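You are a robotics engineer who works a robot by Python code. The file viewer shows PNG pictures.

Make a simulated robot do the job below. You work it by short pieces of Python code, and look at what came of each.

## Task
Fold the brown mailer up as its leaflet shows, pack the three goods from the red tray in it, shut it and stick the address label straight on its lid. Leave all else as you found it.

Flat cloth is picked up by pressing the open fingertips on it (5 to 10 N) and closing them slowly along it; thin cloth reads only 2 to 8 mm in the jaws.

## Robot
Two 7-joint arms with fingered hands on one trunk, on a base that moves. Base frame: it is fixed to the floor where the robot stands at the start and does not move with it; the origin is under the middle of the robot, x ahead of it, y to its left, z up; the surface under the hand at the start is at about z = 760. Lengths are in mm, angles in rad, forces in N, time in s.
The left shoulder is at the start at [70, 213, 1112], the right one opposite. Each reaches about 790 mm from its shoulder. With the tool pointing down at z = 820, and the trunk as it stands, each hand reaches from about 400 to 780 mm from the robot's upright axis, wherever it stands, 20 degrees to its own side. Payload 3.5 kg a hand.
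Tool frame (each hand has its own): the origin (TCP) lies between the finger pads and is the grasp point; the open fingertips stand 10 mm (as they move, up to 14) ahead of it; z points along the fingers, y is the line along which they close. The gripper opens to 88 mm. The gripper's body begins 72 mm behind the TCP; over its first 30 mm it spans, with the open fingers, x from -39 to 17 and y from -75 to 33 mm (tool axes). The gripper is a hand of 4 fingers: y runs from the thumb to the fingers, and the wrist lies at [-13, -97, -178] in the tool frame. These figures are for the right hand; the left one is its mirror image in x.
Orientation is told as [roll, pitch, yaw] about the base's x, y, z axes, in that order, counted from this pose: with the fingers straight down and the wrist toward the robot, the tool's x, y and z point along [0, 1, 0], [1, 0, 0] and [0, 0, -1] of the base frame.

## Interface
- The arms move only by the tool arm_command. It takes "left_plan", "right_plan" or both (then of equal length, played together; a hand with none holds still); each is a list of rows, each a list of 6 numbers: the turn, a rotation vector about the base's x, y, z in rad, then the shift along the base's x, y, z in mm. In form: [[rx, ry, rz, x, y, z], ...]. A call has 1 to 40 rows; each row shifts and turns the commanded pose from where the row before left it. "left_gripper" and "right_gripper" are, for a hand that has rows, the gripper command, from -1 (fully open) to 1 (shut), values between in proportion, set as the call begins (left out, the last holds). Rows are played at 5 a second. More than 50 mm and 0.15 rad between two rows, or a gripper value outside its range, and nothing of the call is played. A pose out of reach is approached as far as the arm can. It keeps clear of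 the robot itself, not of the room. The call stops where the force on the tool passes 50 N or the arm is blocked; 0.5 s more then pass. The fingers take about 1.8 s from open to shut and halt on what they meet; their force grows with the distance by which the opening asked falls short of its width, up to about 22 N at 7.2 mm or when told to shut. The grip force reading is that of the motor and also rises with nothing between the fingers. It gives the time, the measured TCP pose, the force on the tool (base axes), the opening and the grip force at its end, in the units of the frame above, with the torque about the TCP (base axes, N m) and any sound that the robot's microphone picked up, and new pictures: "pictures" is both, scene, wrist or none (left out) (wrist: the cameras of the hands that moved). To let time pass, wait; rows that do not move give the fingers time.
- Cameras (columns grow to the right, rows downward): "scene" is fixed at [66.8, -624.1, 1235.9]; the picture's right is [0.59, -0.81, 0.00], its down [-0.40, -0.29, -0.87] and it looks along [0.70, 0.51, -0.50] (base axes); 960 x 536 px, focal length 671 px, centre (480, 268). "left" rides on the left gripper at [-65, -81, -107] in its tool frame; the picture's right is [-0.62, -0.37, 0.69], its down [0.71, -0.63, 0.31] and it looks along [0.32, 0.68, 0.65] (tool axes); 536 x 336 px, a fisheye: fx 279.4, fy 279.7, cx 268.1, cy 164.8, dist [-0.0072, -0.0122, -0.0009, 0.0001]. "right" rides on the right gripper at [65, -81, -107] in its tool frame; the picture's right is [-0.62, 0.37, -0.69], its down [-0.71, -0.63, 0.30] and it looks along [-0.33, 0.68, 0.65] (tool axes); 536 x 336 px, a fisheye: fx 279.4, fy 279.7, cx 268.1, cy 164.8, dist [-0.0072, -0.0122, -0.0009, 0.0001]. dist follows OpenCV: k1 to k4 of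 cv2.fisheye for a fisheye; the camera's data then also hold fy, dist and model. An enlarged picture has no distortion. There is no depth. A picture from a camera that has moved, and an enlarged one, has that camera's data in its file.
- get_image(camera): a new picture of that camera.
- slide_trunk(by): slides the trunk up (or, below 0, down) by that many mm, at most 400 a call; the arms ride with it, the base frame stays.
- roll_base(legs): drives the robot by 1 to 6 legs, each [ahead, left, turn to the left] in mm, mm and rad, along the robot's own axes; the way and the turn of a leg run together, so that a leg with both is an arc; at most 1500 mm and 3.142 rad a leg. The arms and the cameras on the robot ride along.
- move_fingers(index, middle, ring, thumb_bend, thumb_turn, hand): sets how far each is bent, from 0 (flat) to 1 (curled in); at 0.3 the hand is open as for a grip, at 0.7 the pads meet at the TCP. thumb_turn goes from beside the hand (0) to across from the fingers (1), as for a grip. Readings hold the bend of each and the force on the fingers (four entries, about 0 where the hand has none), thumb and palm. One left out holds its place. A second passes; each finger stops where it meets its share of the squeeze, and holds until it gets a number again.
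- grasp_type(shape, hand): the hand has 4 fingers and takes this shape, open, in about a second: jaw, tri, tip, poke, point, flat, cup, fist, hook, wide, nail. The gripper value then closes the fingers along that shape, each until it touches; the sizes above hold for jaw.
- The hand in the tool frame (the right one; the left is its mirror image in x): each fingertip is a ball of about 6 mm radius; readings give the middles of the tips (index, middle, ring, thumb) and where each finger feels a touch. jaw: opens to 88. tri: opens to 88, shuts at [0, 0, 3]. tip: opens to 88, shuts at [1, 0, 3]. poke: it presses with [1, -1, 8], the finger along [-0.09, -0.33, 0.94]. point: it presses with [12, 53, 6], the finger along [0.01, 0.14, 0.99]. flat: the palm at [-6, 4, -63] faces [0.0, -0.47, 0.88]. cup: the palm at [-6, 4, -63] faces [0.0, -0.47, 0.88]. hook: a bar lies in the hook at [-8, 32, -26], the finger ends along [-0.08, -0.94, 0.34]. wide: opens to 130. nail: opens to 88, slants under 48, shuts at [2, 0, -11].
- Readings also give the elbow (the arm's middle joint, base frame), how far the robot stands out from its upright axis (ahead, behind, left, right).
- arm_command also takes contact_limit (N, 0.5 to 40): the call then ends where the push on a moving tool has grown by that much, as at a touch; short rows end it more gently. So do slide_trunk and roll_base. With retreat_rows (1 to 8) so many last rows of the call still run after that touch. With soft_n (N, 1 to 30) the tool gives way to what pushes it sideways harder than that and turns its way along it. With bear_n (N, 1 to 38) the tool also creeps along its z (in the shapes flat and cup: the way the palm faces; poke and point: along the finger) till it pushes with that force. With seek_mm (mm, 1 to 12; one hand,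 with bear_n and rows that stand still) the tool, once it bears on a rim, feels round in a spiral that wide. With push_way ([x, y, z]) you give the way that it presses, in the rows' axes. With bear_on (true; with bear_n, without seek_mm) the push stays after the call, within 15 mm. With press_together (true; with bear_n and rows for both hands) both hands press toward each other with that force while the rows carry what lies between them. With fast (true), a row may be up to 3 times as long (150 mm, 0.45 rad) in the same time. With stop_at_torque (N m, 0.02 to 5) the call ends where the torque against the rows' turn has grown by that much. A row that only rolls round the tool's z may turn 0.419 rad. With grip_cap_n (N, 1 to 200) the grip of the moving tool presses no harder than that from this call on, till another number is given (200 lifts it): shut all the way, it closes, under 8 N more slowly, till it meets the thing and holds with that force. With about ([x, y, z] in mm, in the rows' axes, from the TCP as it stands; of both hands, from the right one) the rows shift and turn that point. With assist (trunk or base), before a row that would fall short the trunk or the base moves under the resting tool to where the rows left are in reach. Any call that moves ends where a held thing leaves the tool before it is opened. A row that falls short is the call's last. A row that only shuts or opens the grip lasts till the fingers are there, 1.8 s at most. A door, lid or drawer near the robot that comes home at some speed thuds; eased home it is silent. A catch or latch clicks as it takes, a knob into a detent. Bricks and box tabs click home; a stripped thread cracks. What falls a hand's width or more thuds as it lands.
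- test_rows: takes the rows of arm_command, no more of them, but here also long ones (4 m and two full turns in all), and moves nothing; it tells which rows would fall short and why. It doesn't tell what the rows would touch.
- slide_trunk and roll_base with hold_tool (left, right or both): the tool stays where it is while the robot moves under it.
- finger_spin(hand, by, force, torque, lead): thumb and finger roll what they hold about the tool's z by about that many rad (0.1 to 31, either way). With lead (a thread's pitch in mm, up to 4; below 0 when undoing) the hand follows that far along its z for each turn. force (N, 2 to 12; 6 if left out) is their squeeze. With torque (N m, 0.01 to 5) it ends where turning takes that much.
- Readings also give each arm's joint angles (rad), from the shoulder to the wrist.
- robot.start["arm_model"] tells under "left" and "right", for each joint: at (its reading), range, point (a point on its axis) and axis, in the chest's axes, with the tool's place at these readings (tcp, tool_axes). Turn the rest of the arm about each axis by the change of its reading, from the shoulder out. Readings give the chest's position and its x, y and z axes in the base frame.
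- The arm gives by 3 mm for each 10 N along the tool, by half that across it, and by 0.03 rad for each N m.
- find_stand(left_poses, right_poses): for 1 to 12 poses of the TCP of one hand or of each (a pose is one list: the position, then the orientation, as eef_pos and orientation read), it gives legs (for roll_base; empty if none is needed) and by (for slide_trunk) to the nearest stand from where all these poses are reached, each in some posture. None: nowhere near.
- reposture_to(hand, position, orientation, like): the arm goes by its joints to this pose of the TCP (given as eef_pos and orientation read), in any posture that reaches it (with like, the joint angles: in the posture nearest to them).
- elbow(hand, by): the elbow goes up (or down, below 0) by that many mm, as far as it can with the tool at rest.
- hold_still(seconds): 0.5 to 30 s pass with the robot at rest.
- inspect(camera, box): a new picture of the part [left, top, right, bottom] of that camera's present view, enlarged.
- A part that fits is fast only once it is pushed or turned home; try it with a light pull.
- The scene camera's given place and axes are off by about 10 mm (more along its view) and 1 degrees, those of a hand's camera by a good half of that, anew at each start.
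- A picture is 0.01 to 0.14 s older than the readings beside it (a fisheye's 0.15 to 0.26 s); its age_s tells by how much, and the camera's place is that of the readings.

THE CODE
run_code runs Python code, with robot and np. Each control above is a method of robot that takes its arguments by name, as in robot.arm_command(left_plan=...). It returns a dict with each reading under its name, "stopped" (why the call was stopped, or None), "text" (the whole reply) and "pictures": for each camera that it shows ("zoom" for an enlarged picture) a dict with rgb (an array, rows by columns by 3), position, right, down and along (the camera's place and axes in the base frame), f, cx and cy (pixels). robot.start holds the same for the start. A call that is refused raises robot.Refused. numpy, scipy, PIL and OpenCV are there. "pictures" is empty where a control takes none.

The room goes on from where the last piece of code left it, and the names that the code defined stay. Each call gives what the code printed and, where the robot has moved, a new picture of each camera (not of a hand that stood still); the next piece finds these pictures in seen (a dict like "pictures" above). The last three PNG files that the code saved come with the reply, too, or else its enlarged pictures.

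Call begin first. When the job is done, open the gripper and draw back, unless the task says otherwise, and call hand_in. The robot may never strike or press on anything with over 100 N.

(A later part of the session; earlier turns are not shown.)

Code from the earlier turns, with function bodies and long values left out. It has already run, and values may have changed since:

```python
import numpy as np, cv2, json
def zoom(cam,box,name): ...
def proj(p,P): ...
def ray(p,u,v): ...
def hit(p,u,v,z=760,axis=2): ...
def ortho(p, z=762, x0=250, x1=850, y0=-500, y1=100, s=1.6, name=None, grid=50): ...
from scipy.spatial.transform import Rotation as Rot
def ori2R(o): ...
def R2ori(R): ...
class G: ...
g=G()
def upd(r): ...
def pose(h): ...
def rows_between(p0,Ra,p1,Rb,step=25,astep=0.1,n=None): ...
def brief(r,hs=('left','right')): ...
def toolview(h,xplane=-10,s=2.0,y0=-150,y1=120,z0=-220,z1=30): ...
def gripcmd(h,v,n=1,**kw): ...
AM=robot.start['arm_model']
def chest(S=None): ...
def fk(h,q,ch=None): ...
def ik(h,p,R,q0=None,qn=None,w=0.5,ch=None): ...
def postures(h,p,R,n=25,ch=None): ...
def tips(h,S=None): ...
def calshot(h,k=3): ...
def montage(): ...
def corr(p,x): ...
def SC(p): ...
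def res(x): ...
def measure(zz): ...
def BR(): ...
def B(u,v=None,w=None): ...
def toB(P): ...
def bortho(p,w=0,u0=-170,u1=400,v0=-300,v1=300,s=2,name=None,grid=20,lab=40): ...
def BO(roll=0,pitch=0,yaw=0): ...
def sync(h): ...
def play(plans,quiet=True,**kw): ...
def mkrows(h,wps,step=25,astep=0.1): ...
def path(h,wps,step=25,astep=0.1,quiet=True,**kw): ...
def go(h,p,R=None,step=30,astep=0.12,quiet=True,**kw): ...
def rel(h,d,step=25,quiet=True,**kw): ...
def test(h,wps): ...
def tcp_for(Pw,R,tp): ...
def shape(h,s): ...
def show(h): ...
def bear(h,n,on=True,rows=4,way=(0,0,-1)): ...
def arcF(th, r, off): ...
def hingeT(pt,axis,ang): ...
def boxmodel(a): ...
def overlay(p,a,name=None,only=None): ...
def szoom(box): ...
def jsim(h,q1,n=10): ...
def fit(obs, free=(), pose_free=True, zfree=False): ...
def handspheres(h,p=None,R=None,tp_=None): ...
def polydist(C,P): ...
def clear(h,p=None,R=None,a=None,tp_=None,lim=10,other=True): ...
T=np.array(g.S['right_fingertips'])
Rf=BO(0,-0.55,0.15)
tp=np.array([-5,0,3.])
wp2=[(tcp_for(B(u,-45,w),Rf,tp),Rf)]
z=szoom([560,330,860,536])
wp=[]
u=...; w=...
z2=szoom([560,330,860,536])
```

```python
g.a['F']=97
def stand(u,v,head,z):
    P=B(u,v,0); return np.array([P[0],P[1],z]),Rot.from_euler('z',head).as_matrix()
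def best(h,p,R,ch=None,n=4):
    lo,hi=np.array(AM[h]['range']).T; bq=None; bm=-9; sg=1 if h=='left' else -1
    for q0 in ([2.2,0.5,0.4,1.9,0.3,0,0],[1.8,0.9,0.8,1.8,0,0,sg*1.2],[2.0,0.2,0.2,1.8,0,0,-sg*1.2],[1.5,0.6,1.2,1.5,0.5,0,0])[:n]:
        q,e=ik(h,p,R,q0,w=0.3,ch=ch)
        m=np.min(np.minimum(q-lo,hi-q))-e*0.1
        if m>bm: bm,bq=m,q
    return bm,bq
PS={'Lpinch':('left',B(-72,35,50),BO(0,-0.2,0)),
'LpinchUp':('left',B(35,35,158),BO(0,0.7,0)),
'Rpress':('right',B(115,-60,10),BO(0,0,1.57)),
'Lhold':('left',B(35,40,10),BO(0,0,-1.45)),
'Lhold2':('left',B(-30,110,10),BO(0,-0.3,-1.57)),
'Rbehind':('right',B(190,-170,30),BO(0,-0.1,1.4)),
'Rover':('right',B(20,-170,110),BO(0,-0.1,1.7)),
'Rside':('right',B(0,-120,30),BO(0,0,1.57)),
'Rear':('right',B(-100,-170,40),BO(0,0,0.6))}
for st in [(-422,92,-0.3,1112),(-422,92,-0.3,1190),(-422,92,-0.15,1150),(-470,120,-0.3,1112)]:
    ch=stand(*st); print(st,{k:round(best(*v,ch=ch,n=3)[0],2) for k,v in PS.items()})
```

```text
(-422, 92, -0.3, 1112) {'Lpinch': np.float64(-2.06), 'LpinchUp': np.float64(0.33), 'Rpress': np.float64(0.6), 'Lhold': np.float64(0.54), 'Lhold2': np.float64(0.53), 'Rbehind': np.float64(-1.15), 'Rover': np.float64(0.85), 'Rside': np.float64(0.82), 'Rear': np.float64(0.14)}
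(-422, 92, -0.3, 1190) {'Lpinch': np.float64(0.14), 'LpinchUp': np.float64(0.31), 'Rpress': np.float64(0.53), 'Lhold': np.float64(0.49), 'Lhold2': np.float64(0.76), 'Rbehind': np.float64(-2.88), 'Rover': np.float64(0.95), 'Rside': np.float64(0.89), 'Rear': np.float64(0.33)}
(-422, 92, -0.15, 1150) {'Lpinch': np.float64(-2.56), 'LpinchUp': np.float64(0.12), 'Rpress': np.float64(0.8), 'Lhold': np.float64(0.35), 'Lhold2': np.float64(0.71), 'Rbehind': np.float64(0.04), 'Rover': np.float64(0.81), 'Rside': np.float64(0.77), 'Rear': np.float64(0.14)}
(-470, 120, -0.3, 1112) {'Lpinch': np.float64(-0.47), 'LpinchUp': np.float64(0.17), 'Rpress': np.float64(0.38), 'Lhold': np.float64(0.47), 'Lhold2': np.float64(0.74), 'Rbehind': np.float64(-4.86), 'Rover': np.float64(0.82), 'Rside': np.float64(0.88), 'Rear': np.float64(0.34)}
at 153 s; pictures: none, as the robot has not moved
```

```python
sync('left'); rel('left',(0,0,60),step=15)
path('left',[(B(0,150,150),BO(0,0,-0.9))],quiet=False)
path('right',[(B(-130,-60,110),BO(0,-0.3,0.15)),(B(-60,-200,150),BO(0,0,0.2))],quiet=False)
upd(robot.slide_trunk(by=65))
x,y,hd=g.S['robot x, y, heading']
d=Rot.from_euler('z',-hd).apply([215-x,-175-y,0]); print(d)
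r=upd(robot.roll_base(legs=[[float(d[0]),float(d[1]),0],[0,0,float(-0.25-hd)]])); print(r['stopped'],r['robot x, y, heading'],r['chest position'])
sync('left'); sync('right'); show('left'); show('right')
z=szoom([340,215,860,536]); overlay(z,g.a,'ov.png');
```

```text
>> stopped in row 3 (left hand): the held thing left the tool; the commanded pose is now the measured one
l tcp [-1.5, 151.8, 152.7] tips [[20.4, 117.1, 149.9], [31.2, 125.1, 149.2], [42.1, 134.8, 153.0], [-27.6, 184.9, 149.1]] F [0.0, 0.5, -0.4] ff [0.1, 0.1, 0.0, 0.0, 0.0, 0.0] w 70.9 q [2.32, 0.38, 0.45, 1.86, 0.15, -0.02, -0.79]
r tcp [-59.0, -199.2, 148.0] tips [[-51.6, -193.0, 143.6], [-49.2, -206.0, 144.8], [-46.3, -220.1, 147.7], [-67.9, -201.0, 145.1]] F [-0.7, -0.0, 0.5] ff [0.0, 0.0, 0.1, 0.0, 0.0, 0.0] w 3.8 q [2.37, 0.56, 0.26, 1.75, 0.13, -0.13, -0.85]
[148.37481707 -45.86636741   0.        ]
None [219.9, -174.3, -0.249] [223.7, -176.5, 1180.0]
l tcp [128.6, 155.7, 216.9] tips [[155.5, 124.7, 214.0], [164.9, 134.3, 213.4], [174.3, 145.5, 217.2], [97.8, 184.5, 213.4]] F [0.6, -0.0, -1.2] ff [0.1, 0.0, 0.0, 0.0, 0.0, 0.0] w 70.9 q [2.34, 0.38, 0.45, 1.87, 0.16, -0.04, -0.78]
r tcp [125.8, -201.1, 212.5] tips [[132.2, -193.9, 208.1], [136.5, -206.4, 209.3], [141.5, -219.9, 212.3], [117.3, -204.2, 209.6]] F [-1.0, 0.2, -1.1] ff [0.0, 0.1, 0.0, 0.0, 0.0, 0.0] w 3.8 q [2.38, 0.56, 0.26, 1.75, 0.13, -0.13, -0.85]
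at 162 s; pictures: scene, right, left, ov.png
```

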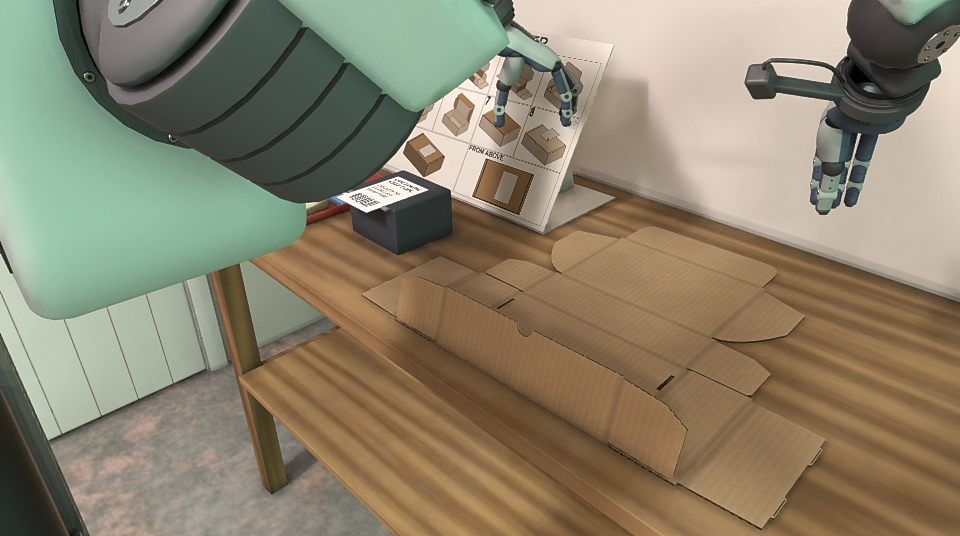

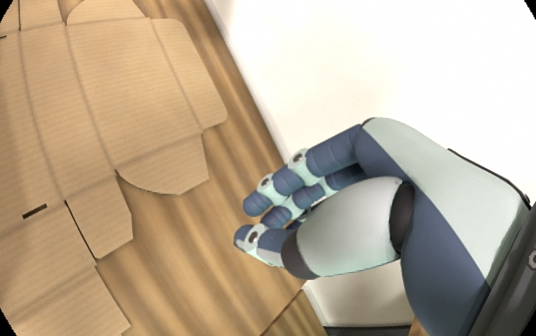

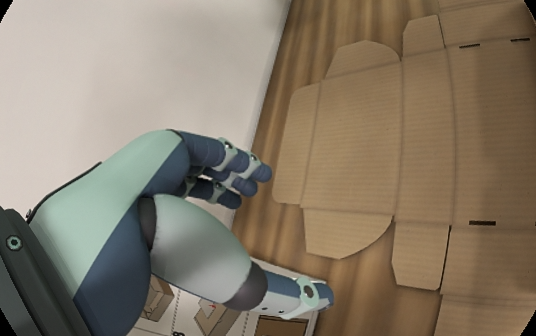

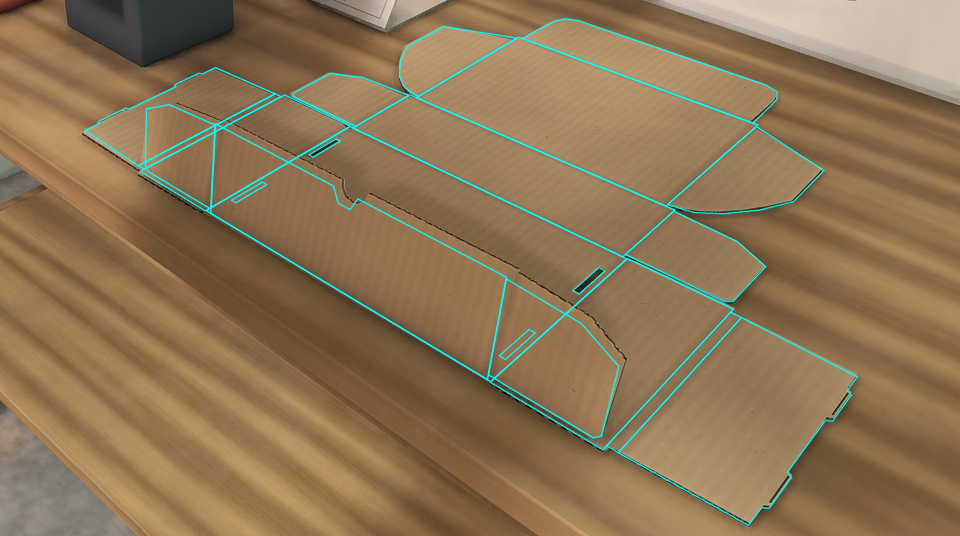

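```python
fit([(z,'eFr',3,(626,359)),(z,'F',1,(520,268))],free=('F',),pose_free=False)
def rotabout(p,R,pt,axis,ang):
    Q=Rot.from_rotvec(np.asarray(axis,float)*ang).as_matrix(); return pt+Q@(p-pt),Q@R
Uv=lambda:BR()[:,0]
Vv=lambda:BR()[:,1]
gripcmd('left',0.05); gripcmd('right',-0.4)
u,w=arcF(np.radians(g.a['F']),50,0)
RL=BO(0,-0.08,0); pL=B(u,42,w)
path('left',[(B(20,100,150),BO(0,0,-0.3)),(B(u+2,42,110),RL)],quiet=False)
path('right',[(B(112,-90,100),BO(0,0,1.0)),(B(110,-62,30),BO(0,0,1.57))],quiet=False)
clear('left',pL,RL); 
wpA=[rotabout(pL,RL,B(77.5,0,0),Vv(),np.radians(t)) for t in (15,30,45,55,62)]
test('left',[(pL,RL)]+wpA)
clear('left',*wpA[-1],a={},other=(B(110,-62,10),BO(0,0,1.57)))
```

```text
bc [ 618.4 -329.6  763. ] yaw -8.68 {'F': np.float64(108.4)} res [ 1.   0.1 -0.2  1.2]
l tcp [-60.2, 41.6, 110.1] tips [[-33.8, 36.7, 108.8], [-32.7, 50.3, 109.3], [-32.1, 64.3, 112.2], [-88.0, 41.7, 105.9]] F [-0.5, 0.3, -0.4] ff [0.0, 0.0, 0.1, 0.0, 0.0, 0.1] w 41.5 q [1.92, -0.4, 1.0, 2.13, 1.44, 0.46, 1.11]
r tcp [109.2, -61.9, 30.4] tips [[103.9, -25.1, 26.2], [118.1, -25.7, 26.9], [131.8, -24.3, 30.1], [110.4, -99.7, 27.2]] F [-0.6, 0.1, -0.3] ff [0.0, 0.0, 0.0, 0.0, 0.0, 0.1] w 64.2 q [1.66, 0.2, 0.32, 1.08, -0.39, -0.71, -1.58]
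table tip3 40 | hand f0-f0 116
left hand would fall short: row 1 (row 1: the arm would meet the robot's body; short by 49.0 mm and 0.0 rad; another posture of the arm reaches the last pose; with assist the robot looks for a place from which the rows are in reach)
table f1 117 | hand f0-f0 71
at 172 s; pictures: scene, right, left
```

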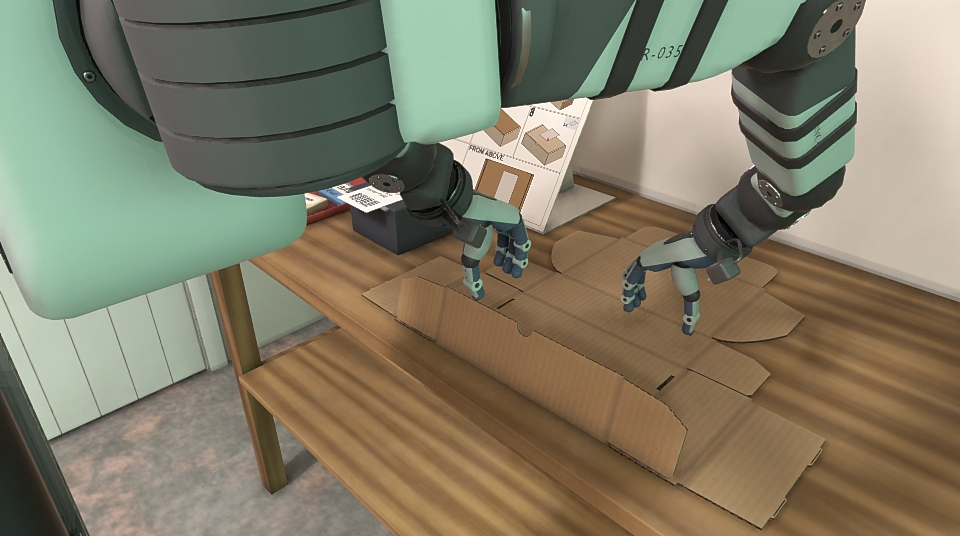

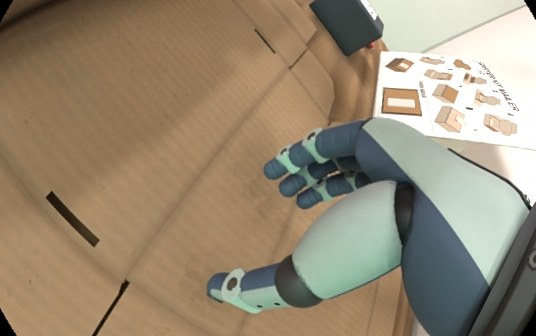

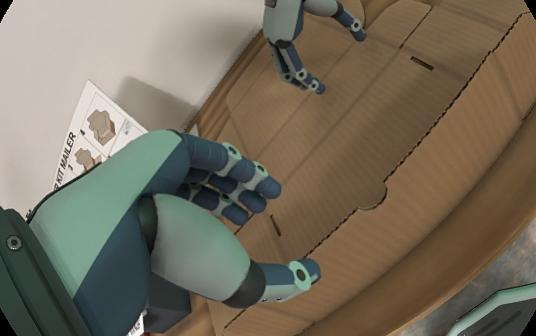

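```python
for v_,pi in ((85,0.0),(85,0.12),(70,0.15)):
    RL=BO(0,pi,0); pL=B(u,v_,w)
    wpA=[rotabout(pL,RL,B(77.5,0,0),Vv(),np.radians(t)) for t in (15,30,45,55,62)]
    print(v_,pi); test('left',[(pL+[0,0,60],RL),(pL,RL)]+wpA)
    print([ (round(m,2),q.round(2).tolist()) for m,q in [best('left',*x) for x in ((pL,RL),wpA[3])]])
```

```text
85 0.0
every row is in reach
[(np.float64(0.05), [1.69, -0.24, 0.87, 2.11, 1.41, 0.68, 0.99]), (np.float64(0.32), [1.81, -0.05, 0.85, 1.08, 1.14, -0.84, -0.37])]
85 0.12
every row is in reach
[(np.float64(0.17), [1.84, -0.23, 0.79, 2.11, 1.09, 0.54, 0.81]), (np.float64(0.25), [1.84, -0.15, 0.57, 1.01, 0.84, -1.15, -0.22])]
70 0.15
every row is in reach
[(np.float64(0.21), [1.8, -0.2, 0.86, 2.05, 1.12, 0.5, 0.74]), (np.float64(0.2), [1.84, -0.2, 0.47, 0.99, 0.6, -1.25, -0.03])]
at 172 s; pictures: scene
```

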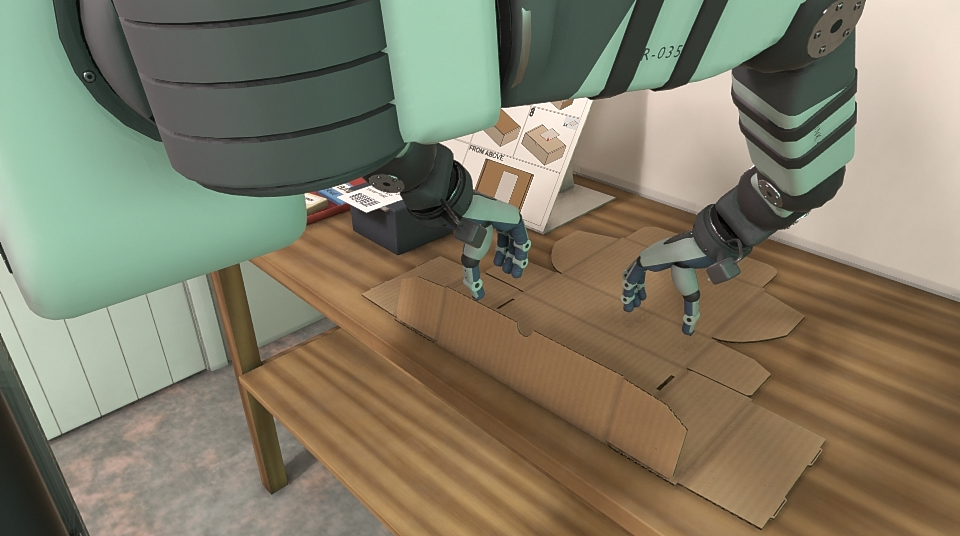

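```python
Rr=BO(0,0,1.75)
go('right',B(120,-45,30),Rr); go('right',B(120,-45,11),step=8); bear('right',18,rows=8)
for t in (45,55,62):
    p_,R_=rotabout(*pose('right'),B(77.5,0,0),Vv(),-np.radians(t)); clear('right',p_,R_,a={'F':108,'B':-t},lim=20,other=False)
RL=BO(0,0.08,0); u,w=arcF(np.radians(g.a['F']),48,0); pL=B(u,78,w)
path('left',[(B(u+2,78,105),RL)]); path('left',[(pL,RL)],step=10,quiet=False,contact_limit=4)
gripcmd('left',1); show('left')
```

```text
r tcp [122.3, -44.8, 10.0] tips [[111.2, -10.2, 7.3], [124.7, -7.6, 7.0], [137.9, -3.7, 10.4], [129.7, -81.9, 7.5]] F [-1.2, -1.4, 18.3] ff [4.3, 7.3, 0.0, 0.0, 6.3, 0.0] w 60.0 q [1.46, 0.12, 0.38, 0.71, -0.42, -0.96, -1.65]
table tip0 25
F:cam 19 | eFr:cam 15 | table tip0 28
F:cam 16 | eFr:cam 11 | table tip0 30
l tcp [-62.0, 77.1, 45.5] tips [[-36.1, 72.2, 40.0], [-34.9, 85.8, 40.3], [-33.9, 99.8, 43.2], [-90.1, 77.3, 45.8]] F [-0.3, -0.1, -0.6] ff [0.0, 0.0, 0.1, 0.0, 0.0, 0.0] w 41.5 q [1.78, -0.25, 0.83, 2.08, 1.2, 0.57, 0.86]
l tcp [-62.3, 77.7, 45.0] tips [[-59.4, 72.7, 41.9], [-59.6, 87.9, 42.8], [-60.4, 101.6, 44.2], [-70.3, 77.8, 43.8]] F [-0.9, -0.6, -0.5] ff [11.5, 3.1, 4.1, 0.0, 20.2, 0.1] w 0.0 q [1.78, -0.25, 0.83, 2.08, 1.2, 0.57, 0.86]
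at 184 s; pictures: scene, right, left
```

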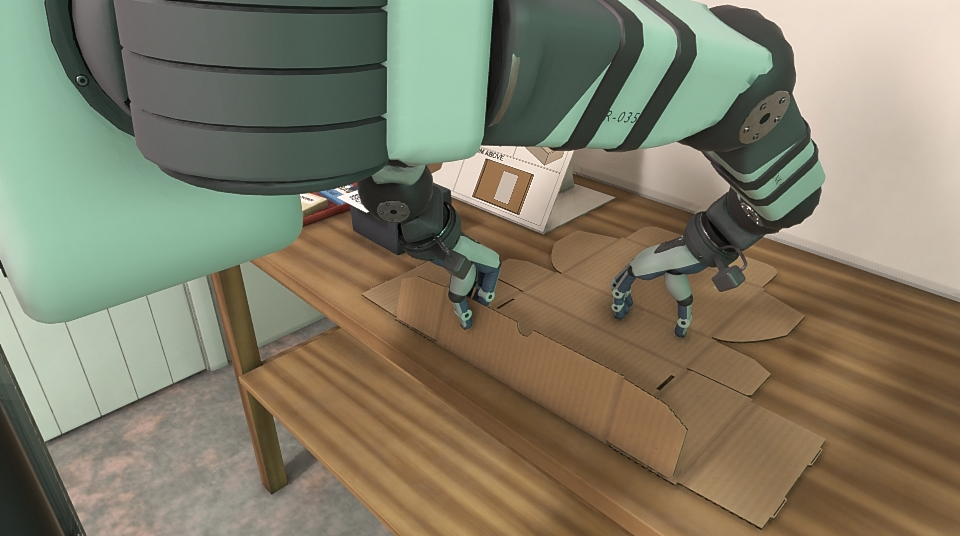

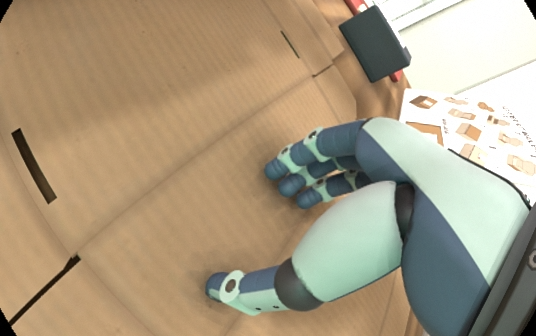

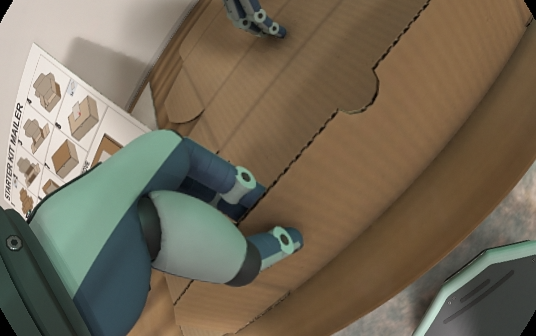

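```python
p0,R0_=g.cmd['left']; hp=B(77.5,0,-1)
def swing(t0,t1,**kw):
    n=int(abs(t1-t0)/3)+1
    return path('left',[rotabout(p0,R0_,hp,Vv(),np.radians(t)) for t in np.linspace(t0,t1,n+1)[1:]],**kw)
t0=0
for t in (15,30,45,60):
    swing(t0,t,quiet=False,contact_limit=8); t0=t
    if not g.ok: break
show('right')
```

```text
l tcp [-45.4, 77.7, 78.6] tips [[-45.2, 72.9, 75.7], [-43.4, 87.9, 75.7], [-44.3, 100.4, 76.5], [-53.4, 77.8, 79.5]] F [-2.0, -0.0, -0.8] ff [11.1, 3.1, 5.2, 0.0, 20.6, 0.1] w 0.0 q [1.89, 0.01, 0.93, 2.01, 0.99, 0.23, 0.44]
l tcp [-20.5, 77.3, 108.7] tips [[-21.6, 73.2, 105.2], [-20.0, 87.4, 106.0], [-18.8, 101.6, 107.2], [-27.9, 78.3, 111.3]] F [-3.2, 1.2, -0.2] ff [11.8, 3.3, 4.2, 0.0, 20.6, 0.1] w 0.0 q [1.92, 0.1, 0.95, 1.78, 0.94, -0.19, 0.16]
l tcp [12.0, 78.5, 129.4] tips [[11.2, 73.5, 126.6], [12.2, 87.2, 126.0], [13.4, 102.8, 127.5], [5.2, 78.8, 134.1]] F [-2.1, 1.5, -0.2] ff [12.5, 2.5, 4.5, 0.0, 20.9, 0.1] w 0.0 q [1.89, 0.03, 0.88, 1.39, 0.97, -0.64, -0.11]
l tcp [49.3, 78.2, 143.8] tips [[45.9, 73.5, 142.7], [48.6, 86.3, 140.8], [50.1, 101.0, 141.9], [43.4, 77.6, 151.5]] F [-1.9, 2.7, 0.6] ff [12.6, 1.9, 4.6, 0.0, 19.7, 0.0] w 0.0 q [1.74, -0.26, 0.44, 0.73, 0.92, -1.37, -0.36]
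r tcp [123.2, -44.5, 8.8] tips [[111.5, -8.9, 6.0], [125.3, -8.7, 5.8], [138.9, -3.6, 9.1], [129.5, -83.0, 6.3]] F [-0.2, -1.8, 16.9] ff [2.2, 8.6, 0.0, 0.0, 6.6, 0.1] w 59.1 q [1.46, 0.12, 0.37, 0.73, -0.42, -0.94, -1.65]
at 191 s; pictures: scene, left
```

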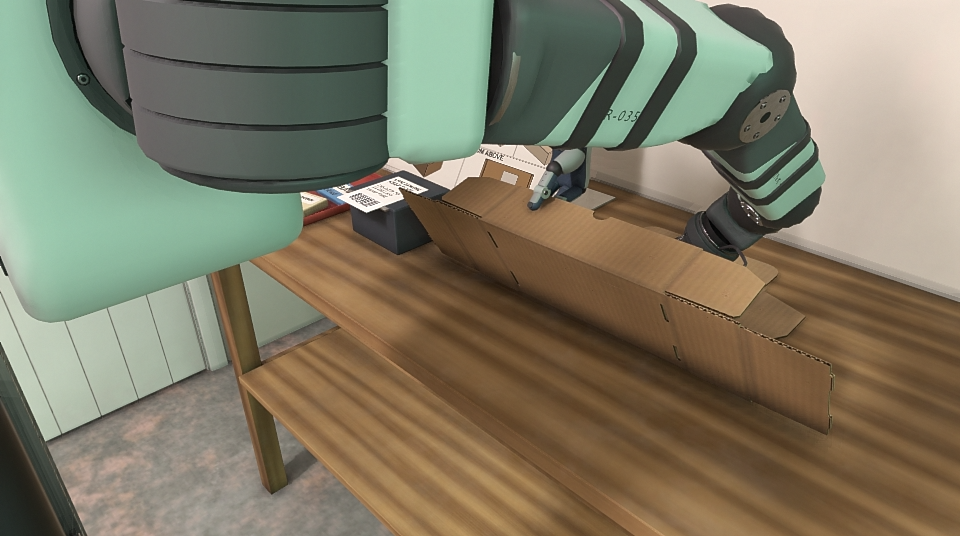

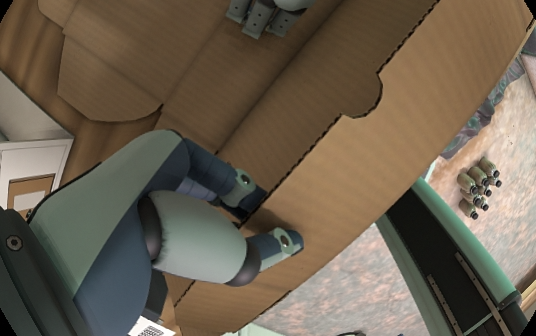

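```python
upd(robot.hold_still(seconds=4))
swing(60,42,quiet=False)
sync('right'); rel('right',(0,0,15),step=6); 
path('right',[(B(125,-120,60),BO(0,0,1.7)),(B(135,-260,110),BO(0,0,1.5)),(B(90,-310,130),BO(0,0,1.3))],quiet=False)
swing(42,3,quiet=False)
go('left',p0+[0,0,0],R0_,step=3,quiet=False)
g.a['B']=35
z=szoom([340,150,900,536]); overlay(z,g.a,'ov.png');
```

```text
l tcp [7.1, 78.1, 127.4] tips [[4.1, 73.4, 125.3], [7.3, 86.2, 124.3], [7.7, 100.9, 126.5], [-0.6, 77.0, 133.2]] F [-1.0, 1.1, 0.9] ff [12.5, 1.9, 4.5, 0.1, 19.3, 0.1] w 0.0 q [1.83, 0.09, 1.01, 1.44, 1.09, -0.5, -0.13]
r tcp [87.2, -310.2, 122.5] tips [[92.2, -273.1, 119.5], [105.9, -277.1, 119.3], [119.2, -280.2, 122.1], [77.0, -346.8, 120.4]] F [-0.0, 0.8, 0.0] ff [0.1, 0.0, 0.1, 0.1, 0.0, 0.0] w 59.9 q [1.89, 0.67, 0.11, 1.04, -0.53, -0.99, -1.55]
l tcp [-60.0, 77.3, 51.9] tips [[-58.3, 72.0, 48.6], [-58.4, 86.5, 49.2], [-57.3, 100.4, 53.1], [-69.8, 77.1, 51.5]] F [-0.1, 0.3, -0.1] ff [13.7, 2.4, 2.3, 0.0, 18.0, 0.0] w 0.0 q [1.75, -0.13, 0.92, 2.08, 1.23, 0.55, 0.74]
l tcp [-62.5, 76.9, 47.1] tips [[-60.6, 71.6, 43.9], [-60.7, 86.1, 44.5], [-60.3, 100.1, 46.9], [-71.1, 76.9, 45.2]] F [-0.0, 1.4, 3.3] ff [13.9, 2.6, 2.3, 0.0, 18.4, 0.0] w 0.0 q [1.73, -0.2, 0.88, 2.09, 1.29, 0.6, 0.86]
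at 207 s; pictures: scene, right, left, ov.png
```

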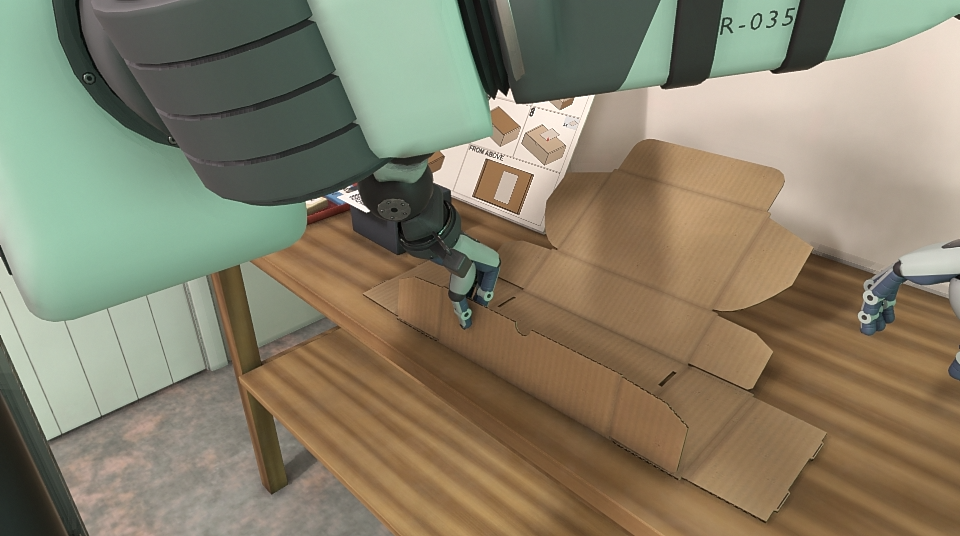

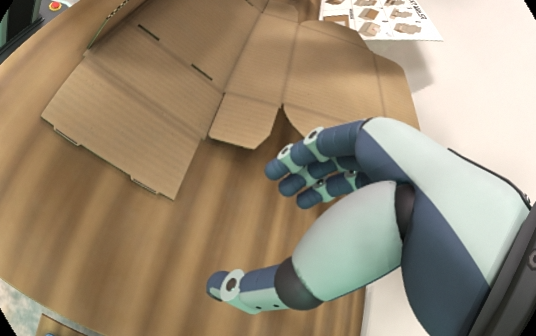

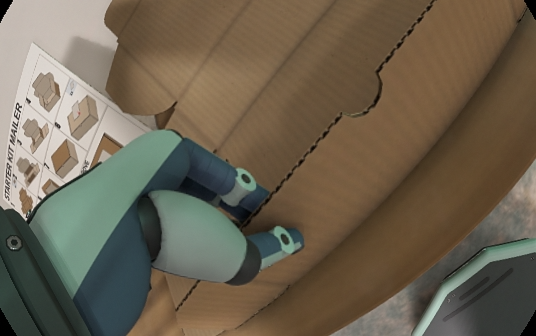

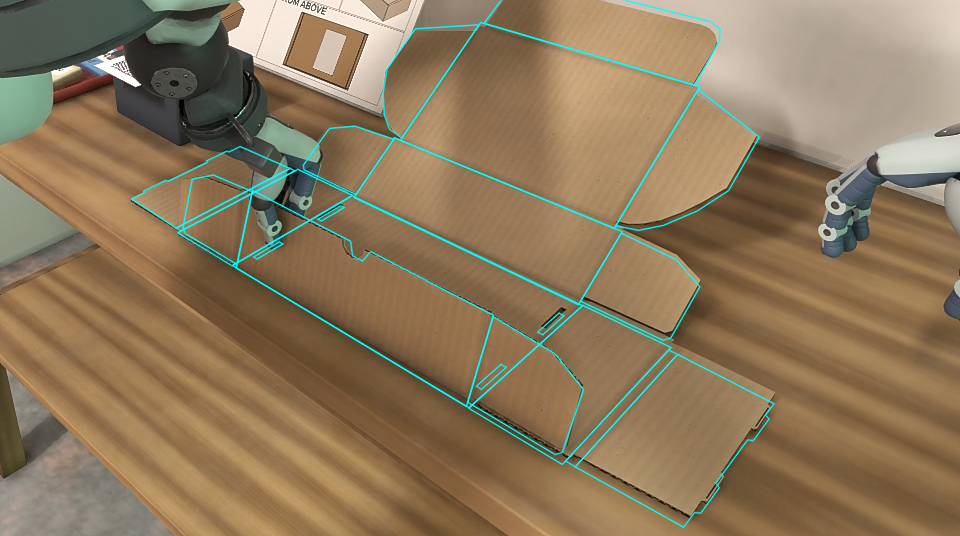

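```python
g.a['B']=34
path('right',[(B(20,-230,130),BO(0,0,1.4)),(B(10,-60,110),BO(0,0,1.5)),(B(10,-55,32),BO(0,0,1.5))]); clear('right')
go('right',B(10,-55,12),step=8); bear('right',14,rows=8)
z=szoom([560,330,860,536]); overlay(z,g.a,'ov.png')
p0,R0_=g.cmd['left']; hp=B(-77.5,0,-1)
def mf(h,s=0.6):
    r=upd(robot.hold_still(seconds=s)); return (np.array(r[h+'_mean force'])@BR()).round(2)
print(mf('left'))
t0=0
for t in (-8,-16,-24,-32):
    swing(t0,t,contact_limit=8); t0=t; print(t,mf('left'),toB(tips('left')[3]).round(1))
z=szoom([560,330,860,536]); g.a['F']=78; overlay(z,g.a,'ov1.png')
for t in (-26,-20,-14):
    swing(t0,t,contact_limit=8); t0=t; print(t,mf('left'),toB(tips('left')[3]).round(1))
```

```text
table tip1 21 | hand f0-f0 69
r tcp [8.9, -54.3, 10.3] tips [[6.2, -16.9, 7.8], [19.9, -19.6, 7.9], [34.1, -18.4, 10.3], [6.5, -91.9, 7.0]] F [-2.4, -2.3, 15.9] ff [0.0, 10.8, 0.0, 0.0, 5.2, 0.0] w 62.1 q [1.78, 0.23, 0.17, 1.6, -0.45, -0.3, -1.66]
[0.35 0.13 1.52]
-8 [ 0.32  0.05 -0.98] [-77.7  77.9  44.5]
-16 [-0.78 -1.34  0.1 ] [-74.6  77.6  44.6]
  >> left hand out of reach, approached as far as the arm can: row 1 (row 1: joint 2, 5 at its end (1 is at the shoulder); short by 5.0 mm and 0.07 rad)
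-24 [-0.12 -1.62  0.47] [-74.4  77.6  44.6]
  >> left hand out of reach, approached as far as the arm can: row 1 (row 1: joint 2, 5 at its end (1 is at the shoulder); short by 5.0 mm and 0.07 rad)
-32 [-0.85 -2.48  0.66] [-75.3  77.1  45.4]
  >> left hand out of reach, approached as far as the arm can: row 1 (row 1: joint 2, 5 at its end (1 is at the shoulder); short by 6.0 mm and 0.087 rad)
-26 [-1.13 -2.3   1.02] [-75.   77.2  45.3]
  >> left hand out of reach, approached as far as the arm can: row 1 (row 1: joint 2, 5 at its end (1 is at the shoulder); short by 6.0 mm and 0.087 rad)
-20 [-0.98 -2.42  0.64] [-74.1  77.7  43.6]
  >> left hand out of reach, approached as far as the arm can: row 1 (row 1: joint 2, 5 at its end (1 is at the shoulder); short by 7.0 mm and 0.07 rad)
-14 [-0.9  -1.72  0.46] [-73.   78.6  44.1]
at 225 s; pictures: scene, right, left, ov.png, ov1.png
```

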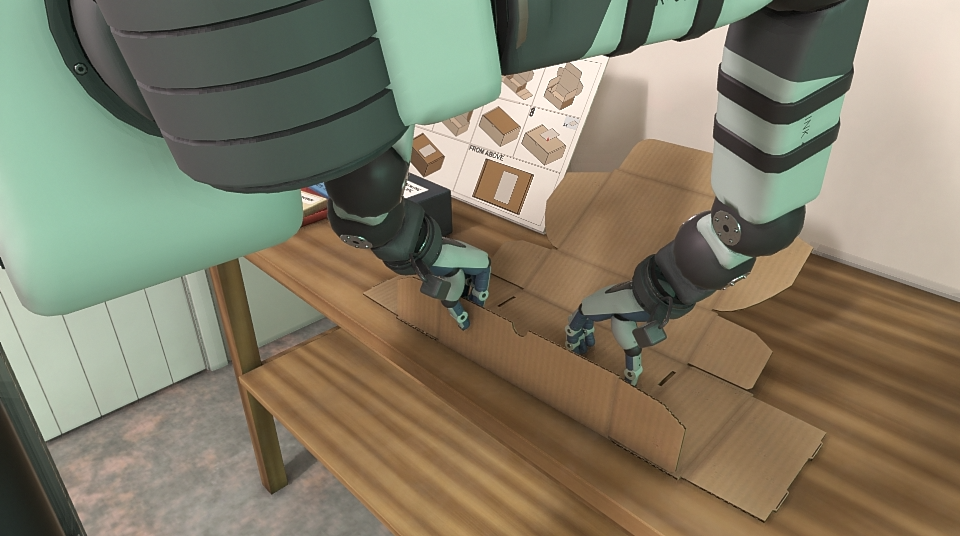

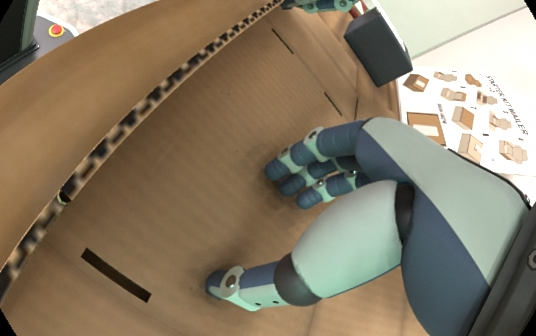

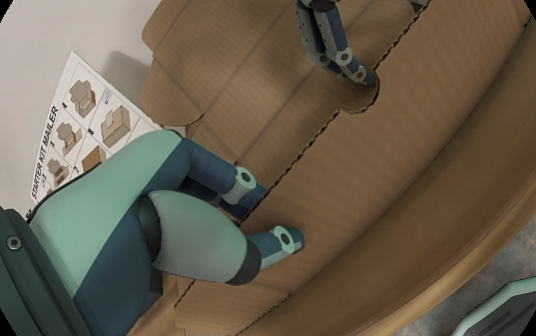

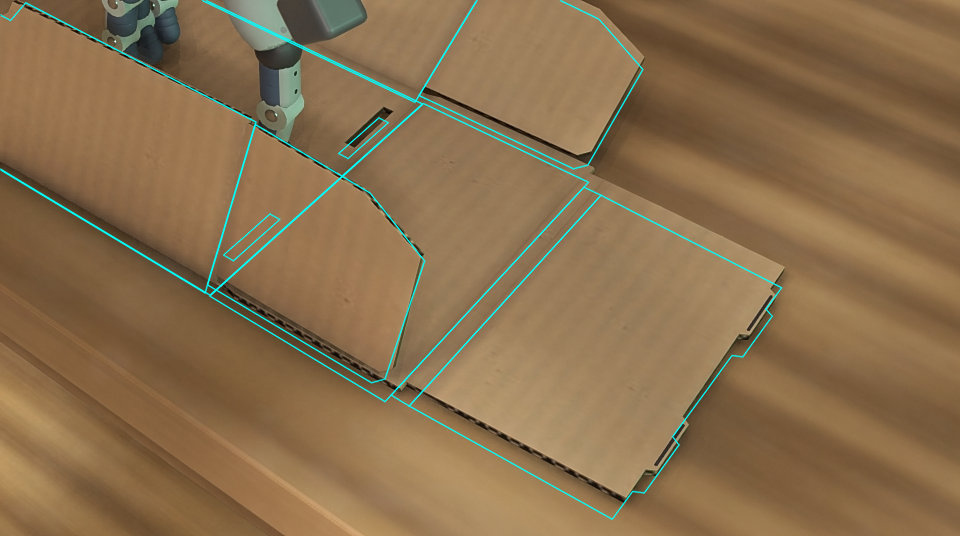

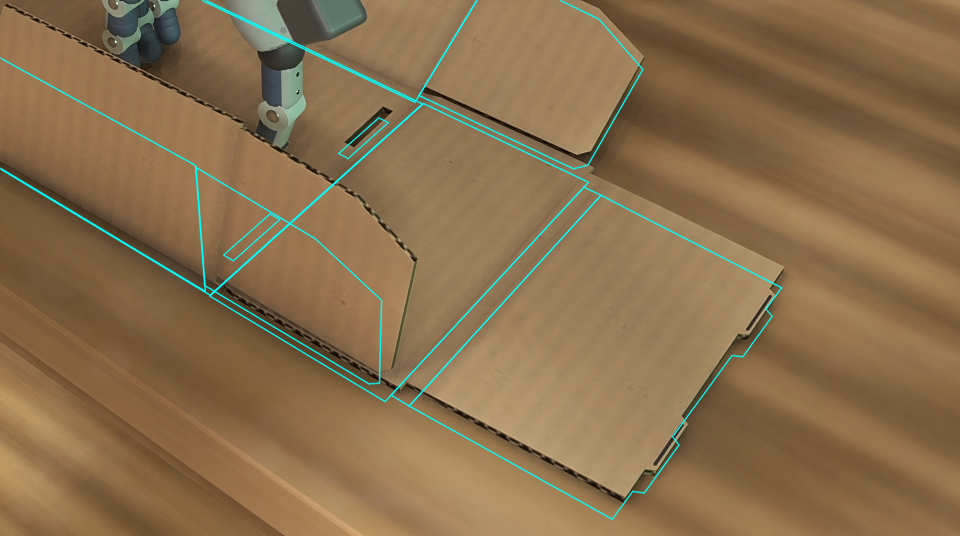

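```python
fit([(z,'slot0r',None,(369,127)),(z,'Ir',2,(784,267)),(z,'Ir',11,(626,496)),(z,'Or',2,(594,168)),(z,'Or',3,(402,386))])
sync('left'); gripcmd('left',0.1)
rel('left',(10,0,50),step=10,quiet=False)
path('left',[(B(-20,130,120),BO(0,0,-0.6))],quiet=False)
z=szoom([340,150,900,536]); g.a['F']=98; overlay(z,g.a,'ov.png');
z1=szoom([560,330,860,536]); overlay(z1,g.a,'ov1.png');
```

```text
bc [ 624.7 -329.2  763. ] yaw -7.56 {} res [ 0.2 -0.5  0.6  0.3  0.6  0.6 -0.7 -0.6 -0.7 -0.2]
l tcp [-59.6, 79.1, 95.9] tips [[-33.5, 74.1, 95.5], [-33.2, 87.7, 95.5], [-33.7, 100.9, 96.7], [-86.5, 79.7, 90.5]] F [0.4, -0.3, 0.0] ff [0.0, 0.0, 0.0, 0.0, 0.0, 0.0] w 39.6 q [1.92, -0.38, 0.87, 2.22, 1.4, 0.57, 1.18]
l tcp [-19.8, 128.8, 119.6] tips [[-0.7, 110.6, 116.7], [6.9, 121.9, 116.7], [13.8, 133.2, 118.0], [-42.4, 144.1, 116.8]] F [0.2, 0.4, 0.4] ff [0.1, 0.0, 0.1, 0.0, 0.0, 0.0] w 39.7 q [2.01, 0.43, 0.74, 2.33, 0.56, 0.69, -0.48]
at 231 s; pictures: scene, left, ov.png, ov1.png
```

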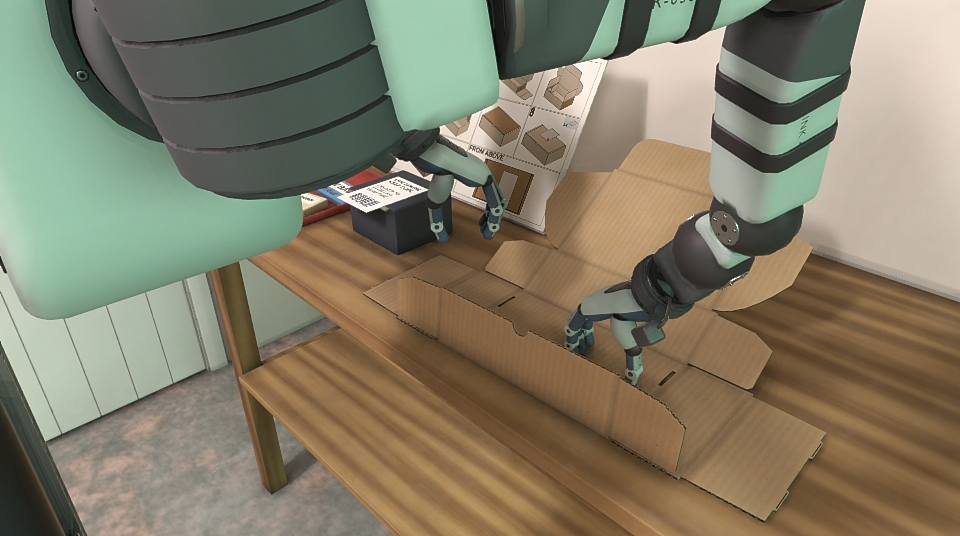

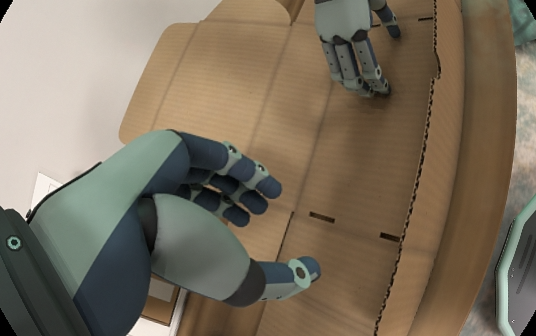

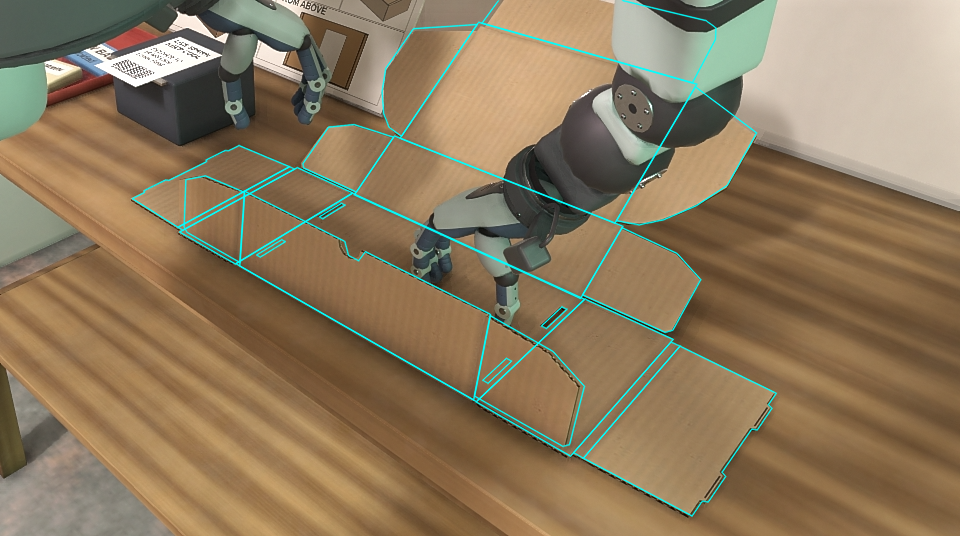

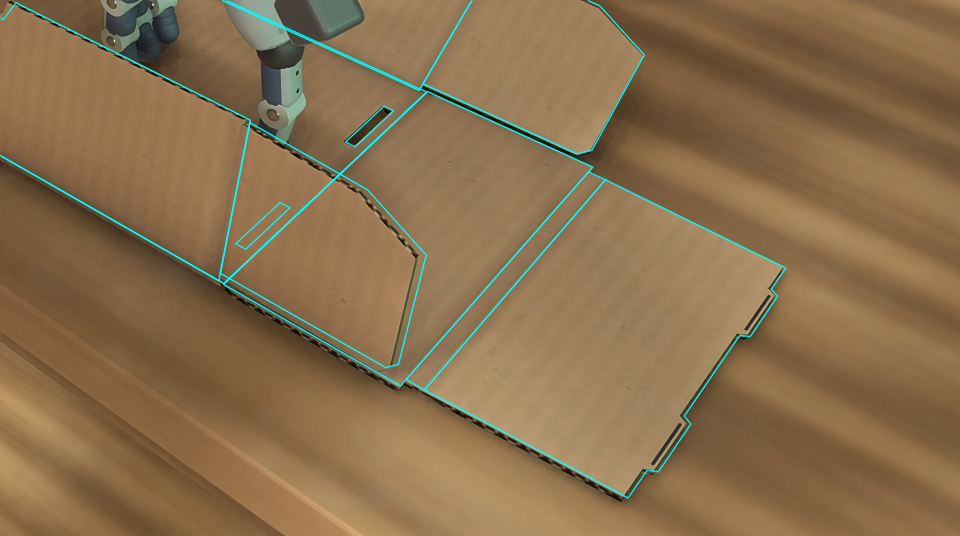

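```python
g.a['F']=97
gripcmd('left',-0.45)
path('left',[(B(5,80,100),BO(0,0,-1.45)),(B(5,68,32),BO(0,0,-1.45))]); clear('left')
go('left',B(5,68,12),step=8); bear('left',18,rows=8)
sync('right'); rel('right',(0,0,25),step=8)
path('right',[(B(0,-70,110),None),(B(30,-270,140),BO(0,-0.3,1.4))],quiet=False)
gripcmd('right',0.05); print(g.S['right_fingertips'])
def lidpose(th,beta,r=145,v=-138,off=9.5,flex=0):
    th=np.radians(th); d=np.array([np.cos(th),0,np.sin(th)]); n=np.array([-np.sin(th),0,np.cos(th)]); b=np.radians(beta)
    zt=np.array([0,1,0])*np.cos(b)+d*np.sin(b); yt=-n; R=BR()@np.stack([np.cross(yt,zt),yt,zt],1)
    c_=np.array([77.5,v,0])+r*d-off*n
    return tcp_for(B(c_),R,[-9,28,3]),R
bt=lambda th:np.interp(th,[34,90,130],[25,5,-15])
for th in (34,50,70,92,110,132):
    P_=lidpose(th,bt(th)); m,q=best('right',*P_); print(th,round(m,2),q.round(2)); clear('right',*P_,a={'F':97,'B':th})
```

```text
table tip1 26 | hand f0-f0 14
l tcp [5.6, 65.3, 10.0] tips [[5.7, 27.2, 6.5], [18.7, 31.2, 6.9], [33.7, 30.4, 9.3], [0.7, 104.6, 6.0]] F [-2.0, 4.4, 18.6] ff [0.1, 12.3, 0.0, 0.0, 7.4, 0.1] w 65.1 q [1.63, 0.32, 0.67, 1.71, 0.03, 0.04, -1.61]
r tcp [29.9, -270.4, 134.4] tips [[30.9, -233.7, 142.4], [44.0, -235.7, 142.4], [58.4, -238.7, 144.9], [24.1, -305.6, 121.6]] F [-0.1, 0.6, 0.3] ff [0.0, 0.0, 0.0, 0.1, 0.0, 0.1] w 59.8 q [1.83, 0.83, 0.24, 1.15, -0.74, -1.1, -1.57]
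[[4.6, 26.5, 3.1], [-8.6, 27.2, 4.3], [-23.1, 27.2, -0.9], [0.3, -26.8, 2.4]]
34 0.81 [ 0.96  0.65  1.74  0.85  0.16 -0.71  0.41]
Wr:f0 7,tip0 2,f1 7,tip1 2,f2 8,tip2 2 | table f2 36 | hand tip2-f2 204
50 0.96 [ 1.05  0.75  1.32  0.99 -0.46 -0.68  0.58]
Wr:f0 7,tip0 2,f1 7,tip1 3,f2 8,tip2 3 | table f2 68 | hand tip2-f2 195
70 0.98 [ 0.89  0.89  1.58  1.21 -0.39 -0.73  0.09]
Wr:f0 7,tip0 2,f1 8,tip1 3,f2 9,tip2 3 | table wrist 96 | hand tip2-f2 184
92 0.82 [ 0.8   0.98  1.53  1.33 -0.64 -0.77 -0.24]
Wr:f0 8,tip0 3,f1 8,tip1 4,f2 9,tip2 4 | table wrist 84 | hand tip2-f2 174
110 0.58 [ 0.77  1.02  1.41  1.39 -0.88 -0.77 -0.54]
Wr:f0 9,tip0 4,f1 9,tip1 4,f2 10,tip2 4 | table wrist 68 | hand tip3-f0 167
132 0.26 [ 0.58  0.95  1.4   1.29 -1.21 -0.83 -0.84]
Wr:f0 9,tip0 4,f1 9,tip1 5,tip2 5 | table wrist 22 | hand tip1-f0 158
at 244 s; pictures: scene, right, left
```

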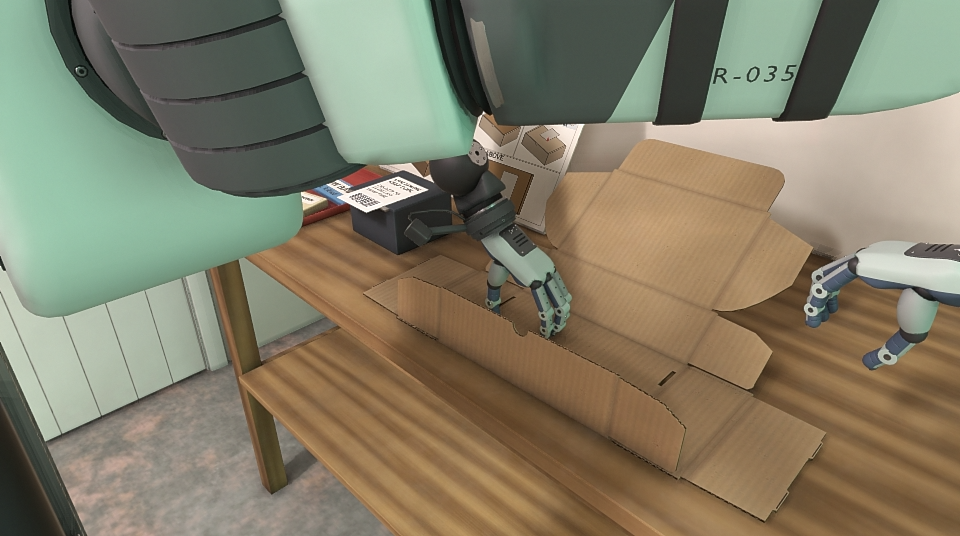

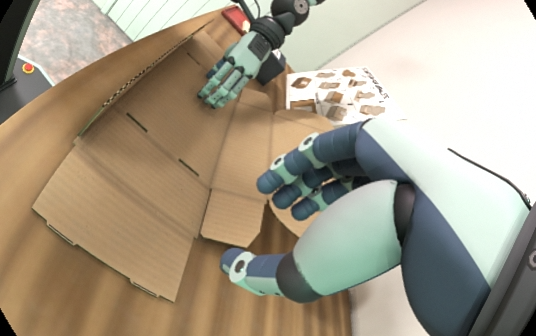

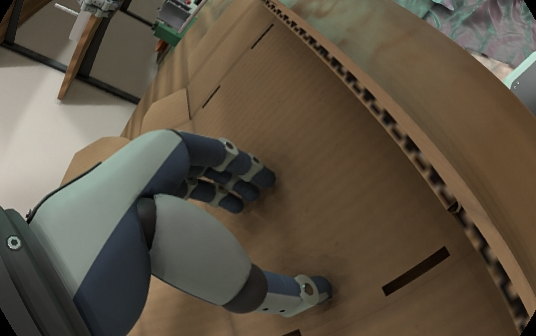

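```python
def checkpath(h,wps,a=None,n=4,lim=8):
    p,R=g.cmd[h]
    for p1,R1 in wps:
        R1=R if R1 is None else R1
        rv=Rot.from_matrix(R1@R.T).as_rotvec()
        for s_ in np.linspace(0,1,n+1)[1:]:
            clear(h,p+(p1-p)*s_,Rot.from_rotvec(rv*s_).as_matrix()@R,a=a,lim=lim)
        p,R=p1,R1
    test(h,wps)
wp=[(B(80,-280,150),BO(0,-0.1,0.3)),lidpose(60,15,r=150,v=-250,off=40),lidpose(34,25,v=-205,off=24)]
checkpath('right',wp,n=3)
```

```text
table tip3 130 | hand tip0-f2 274
table tip3 136 | hand tip0-f2 285
table tip3 141 | hand tip0-f2 300
table tip2 127 | hand tip3-f2 298
table f2 106 | hand tip3-f2 292
table f2 74 | hand tip2-f2 295
table f2 56 | hand tip2-f2 282
table f2 40 | hand tip2-f2 270
table f2 24 | hand tip2-f2 260
right hand would fall short: row 2, 3 (row 2: the arm is stretched; short by 15.0 mm and 0.279 rad; the last pose is in reach with the trunk moved by -150.0 mm; with assist the robot looks for a place from which the rows are in reach)
at 244 s; pictures: scene
```

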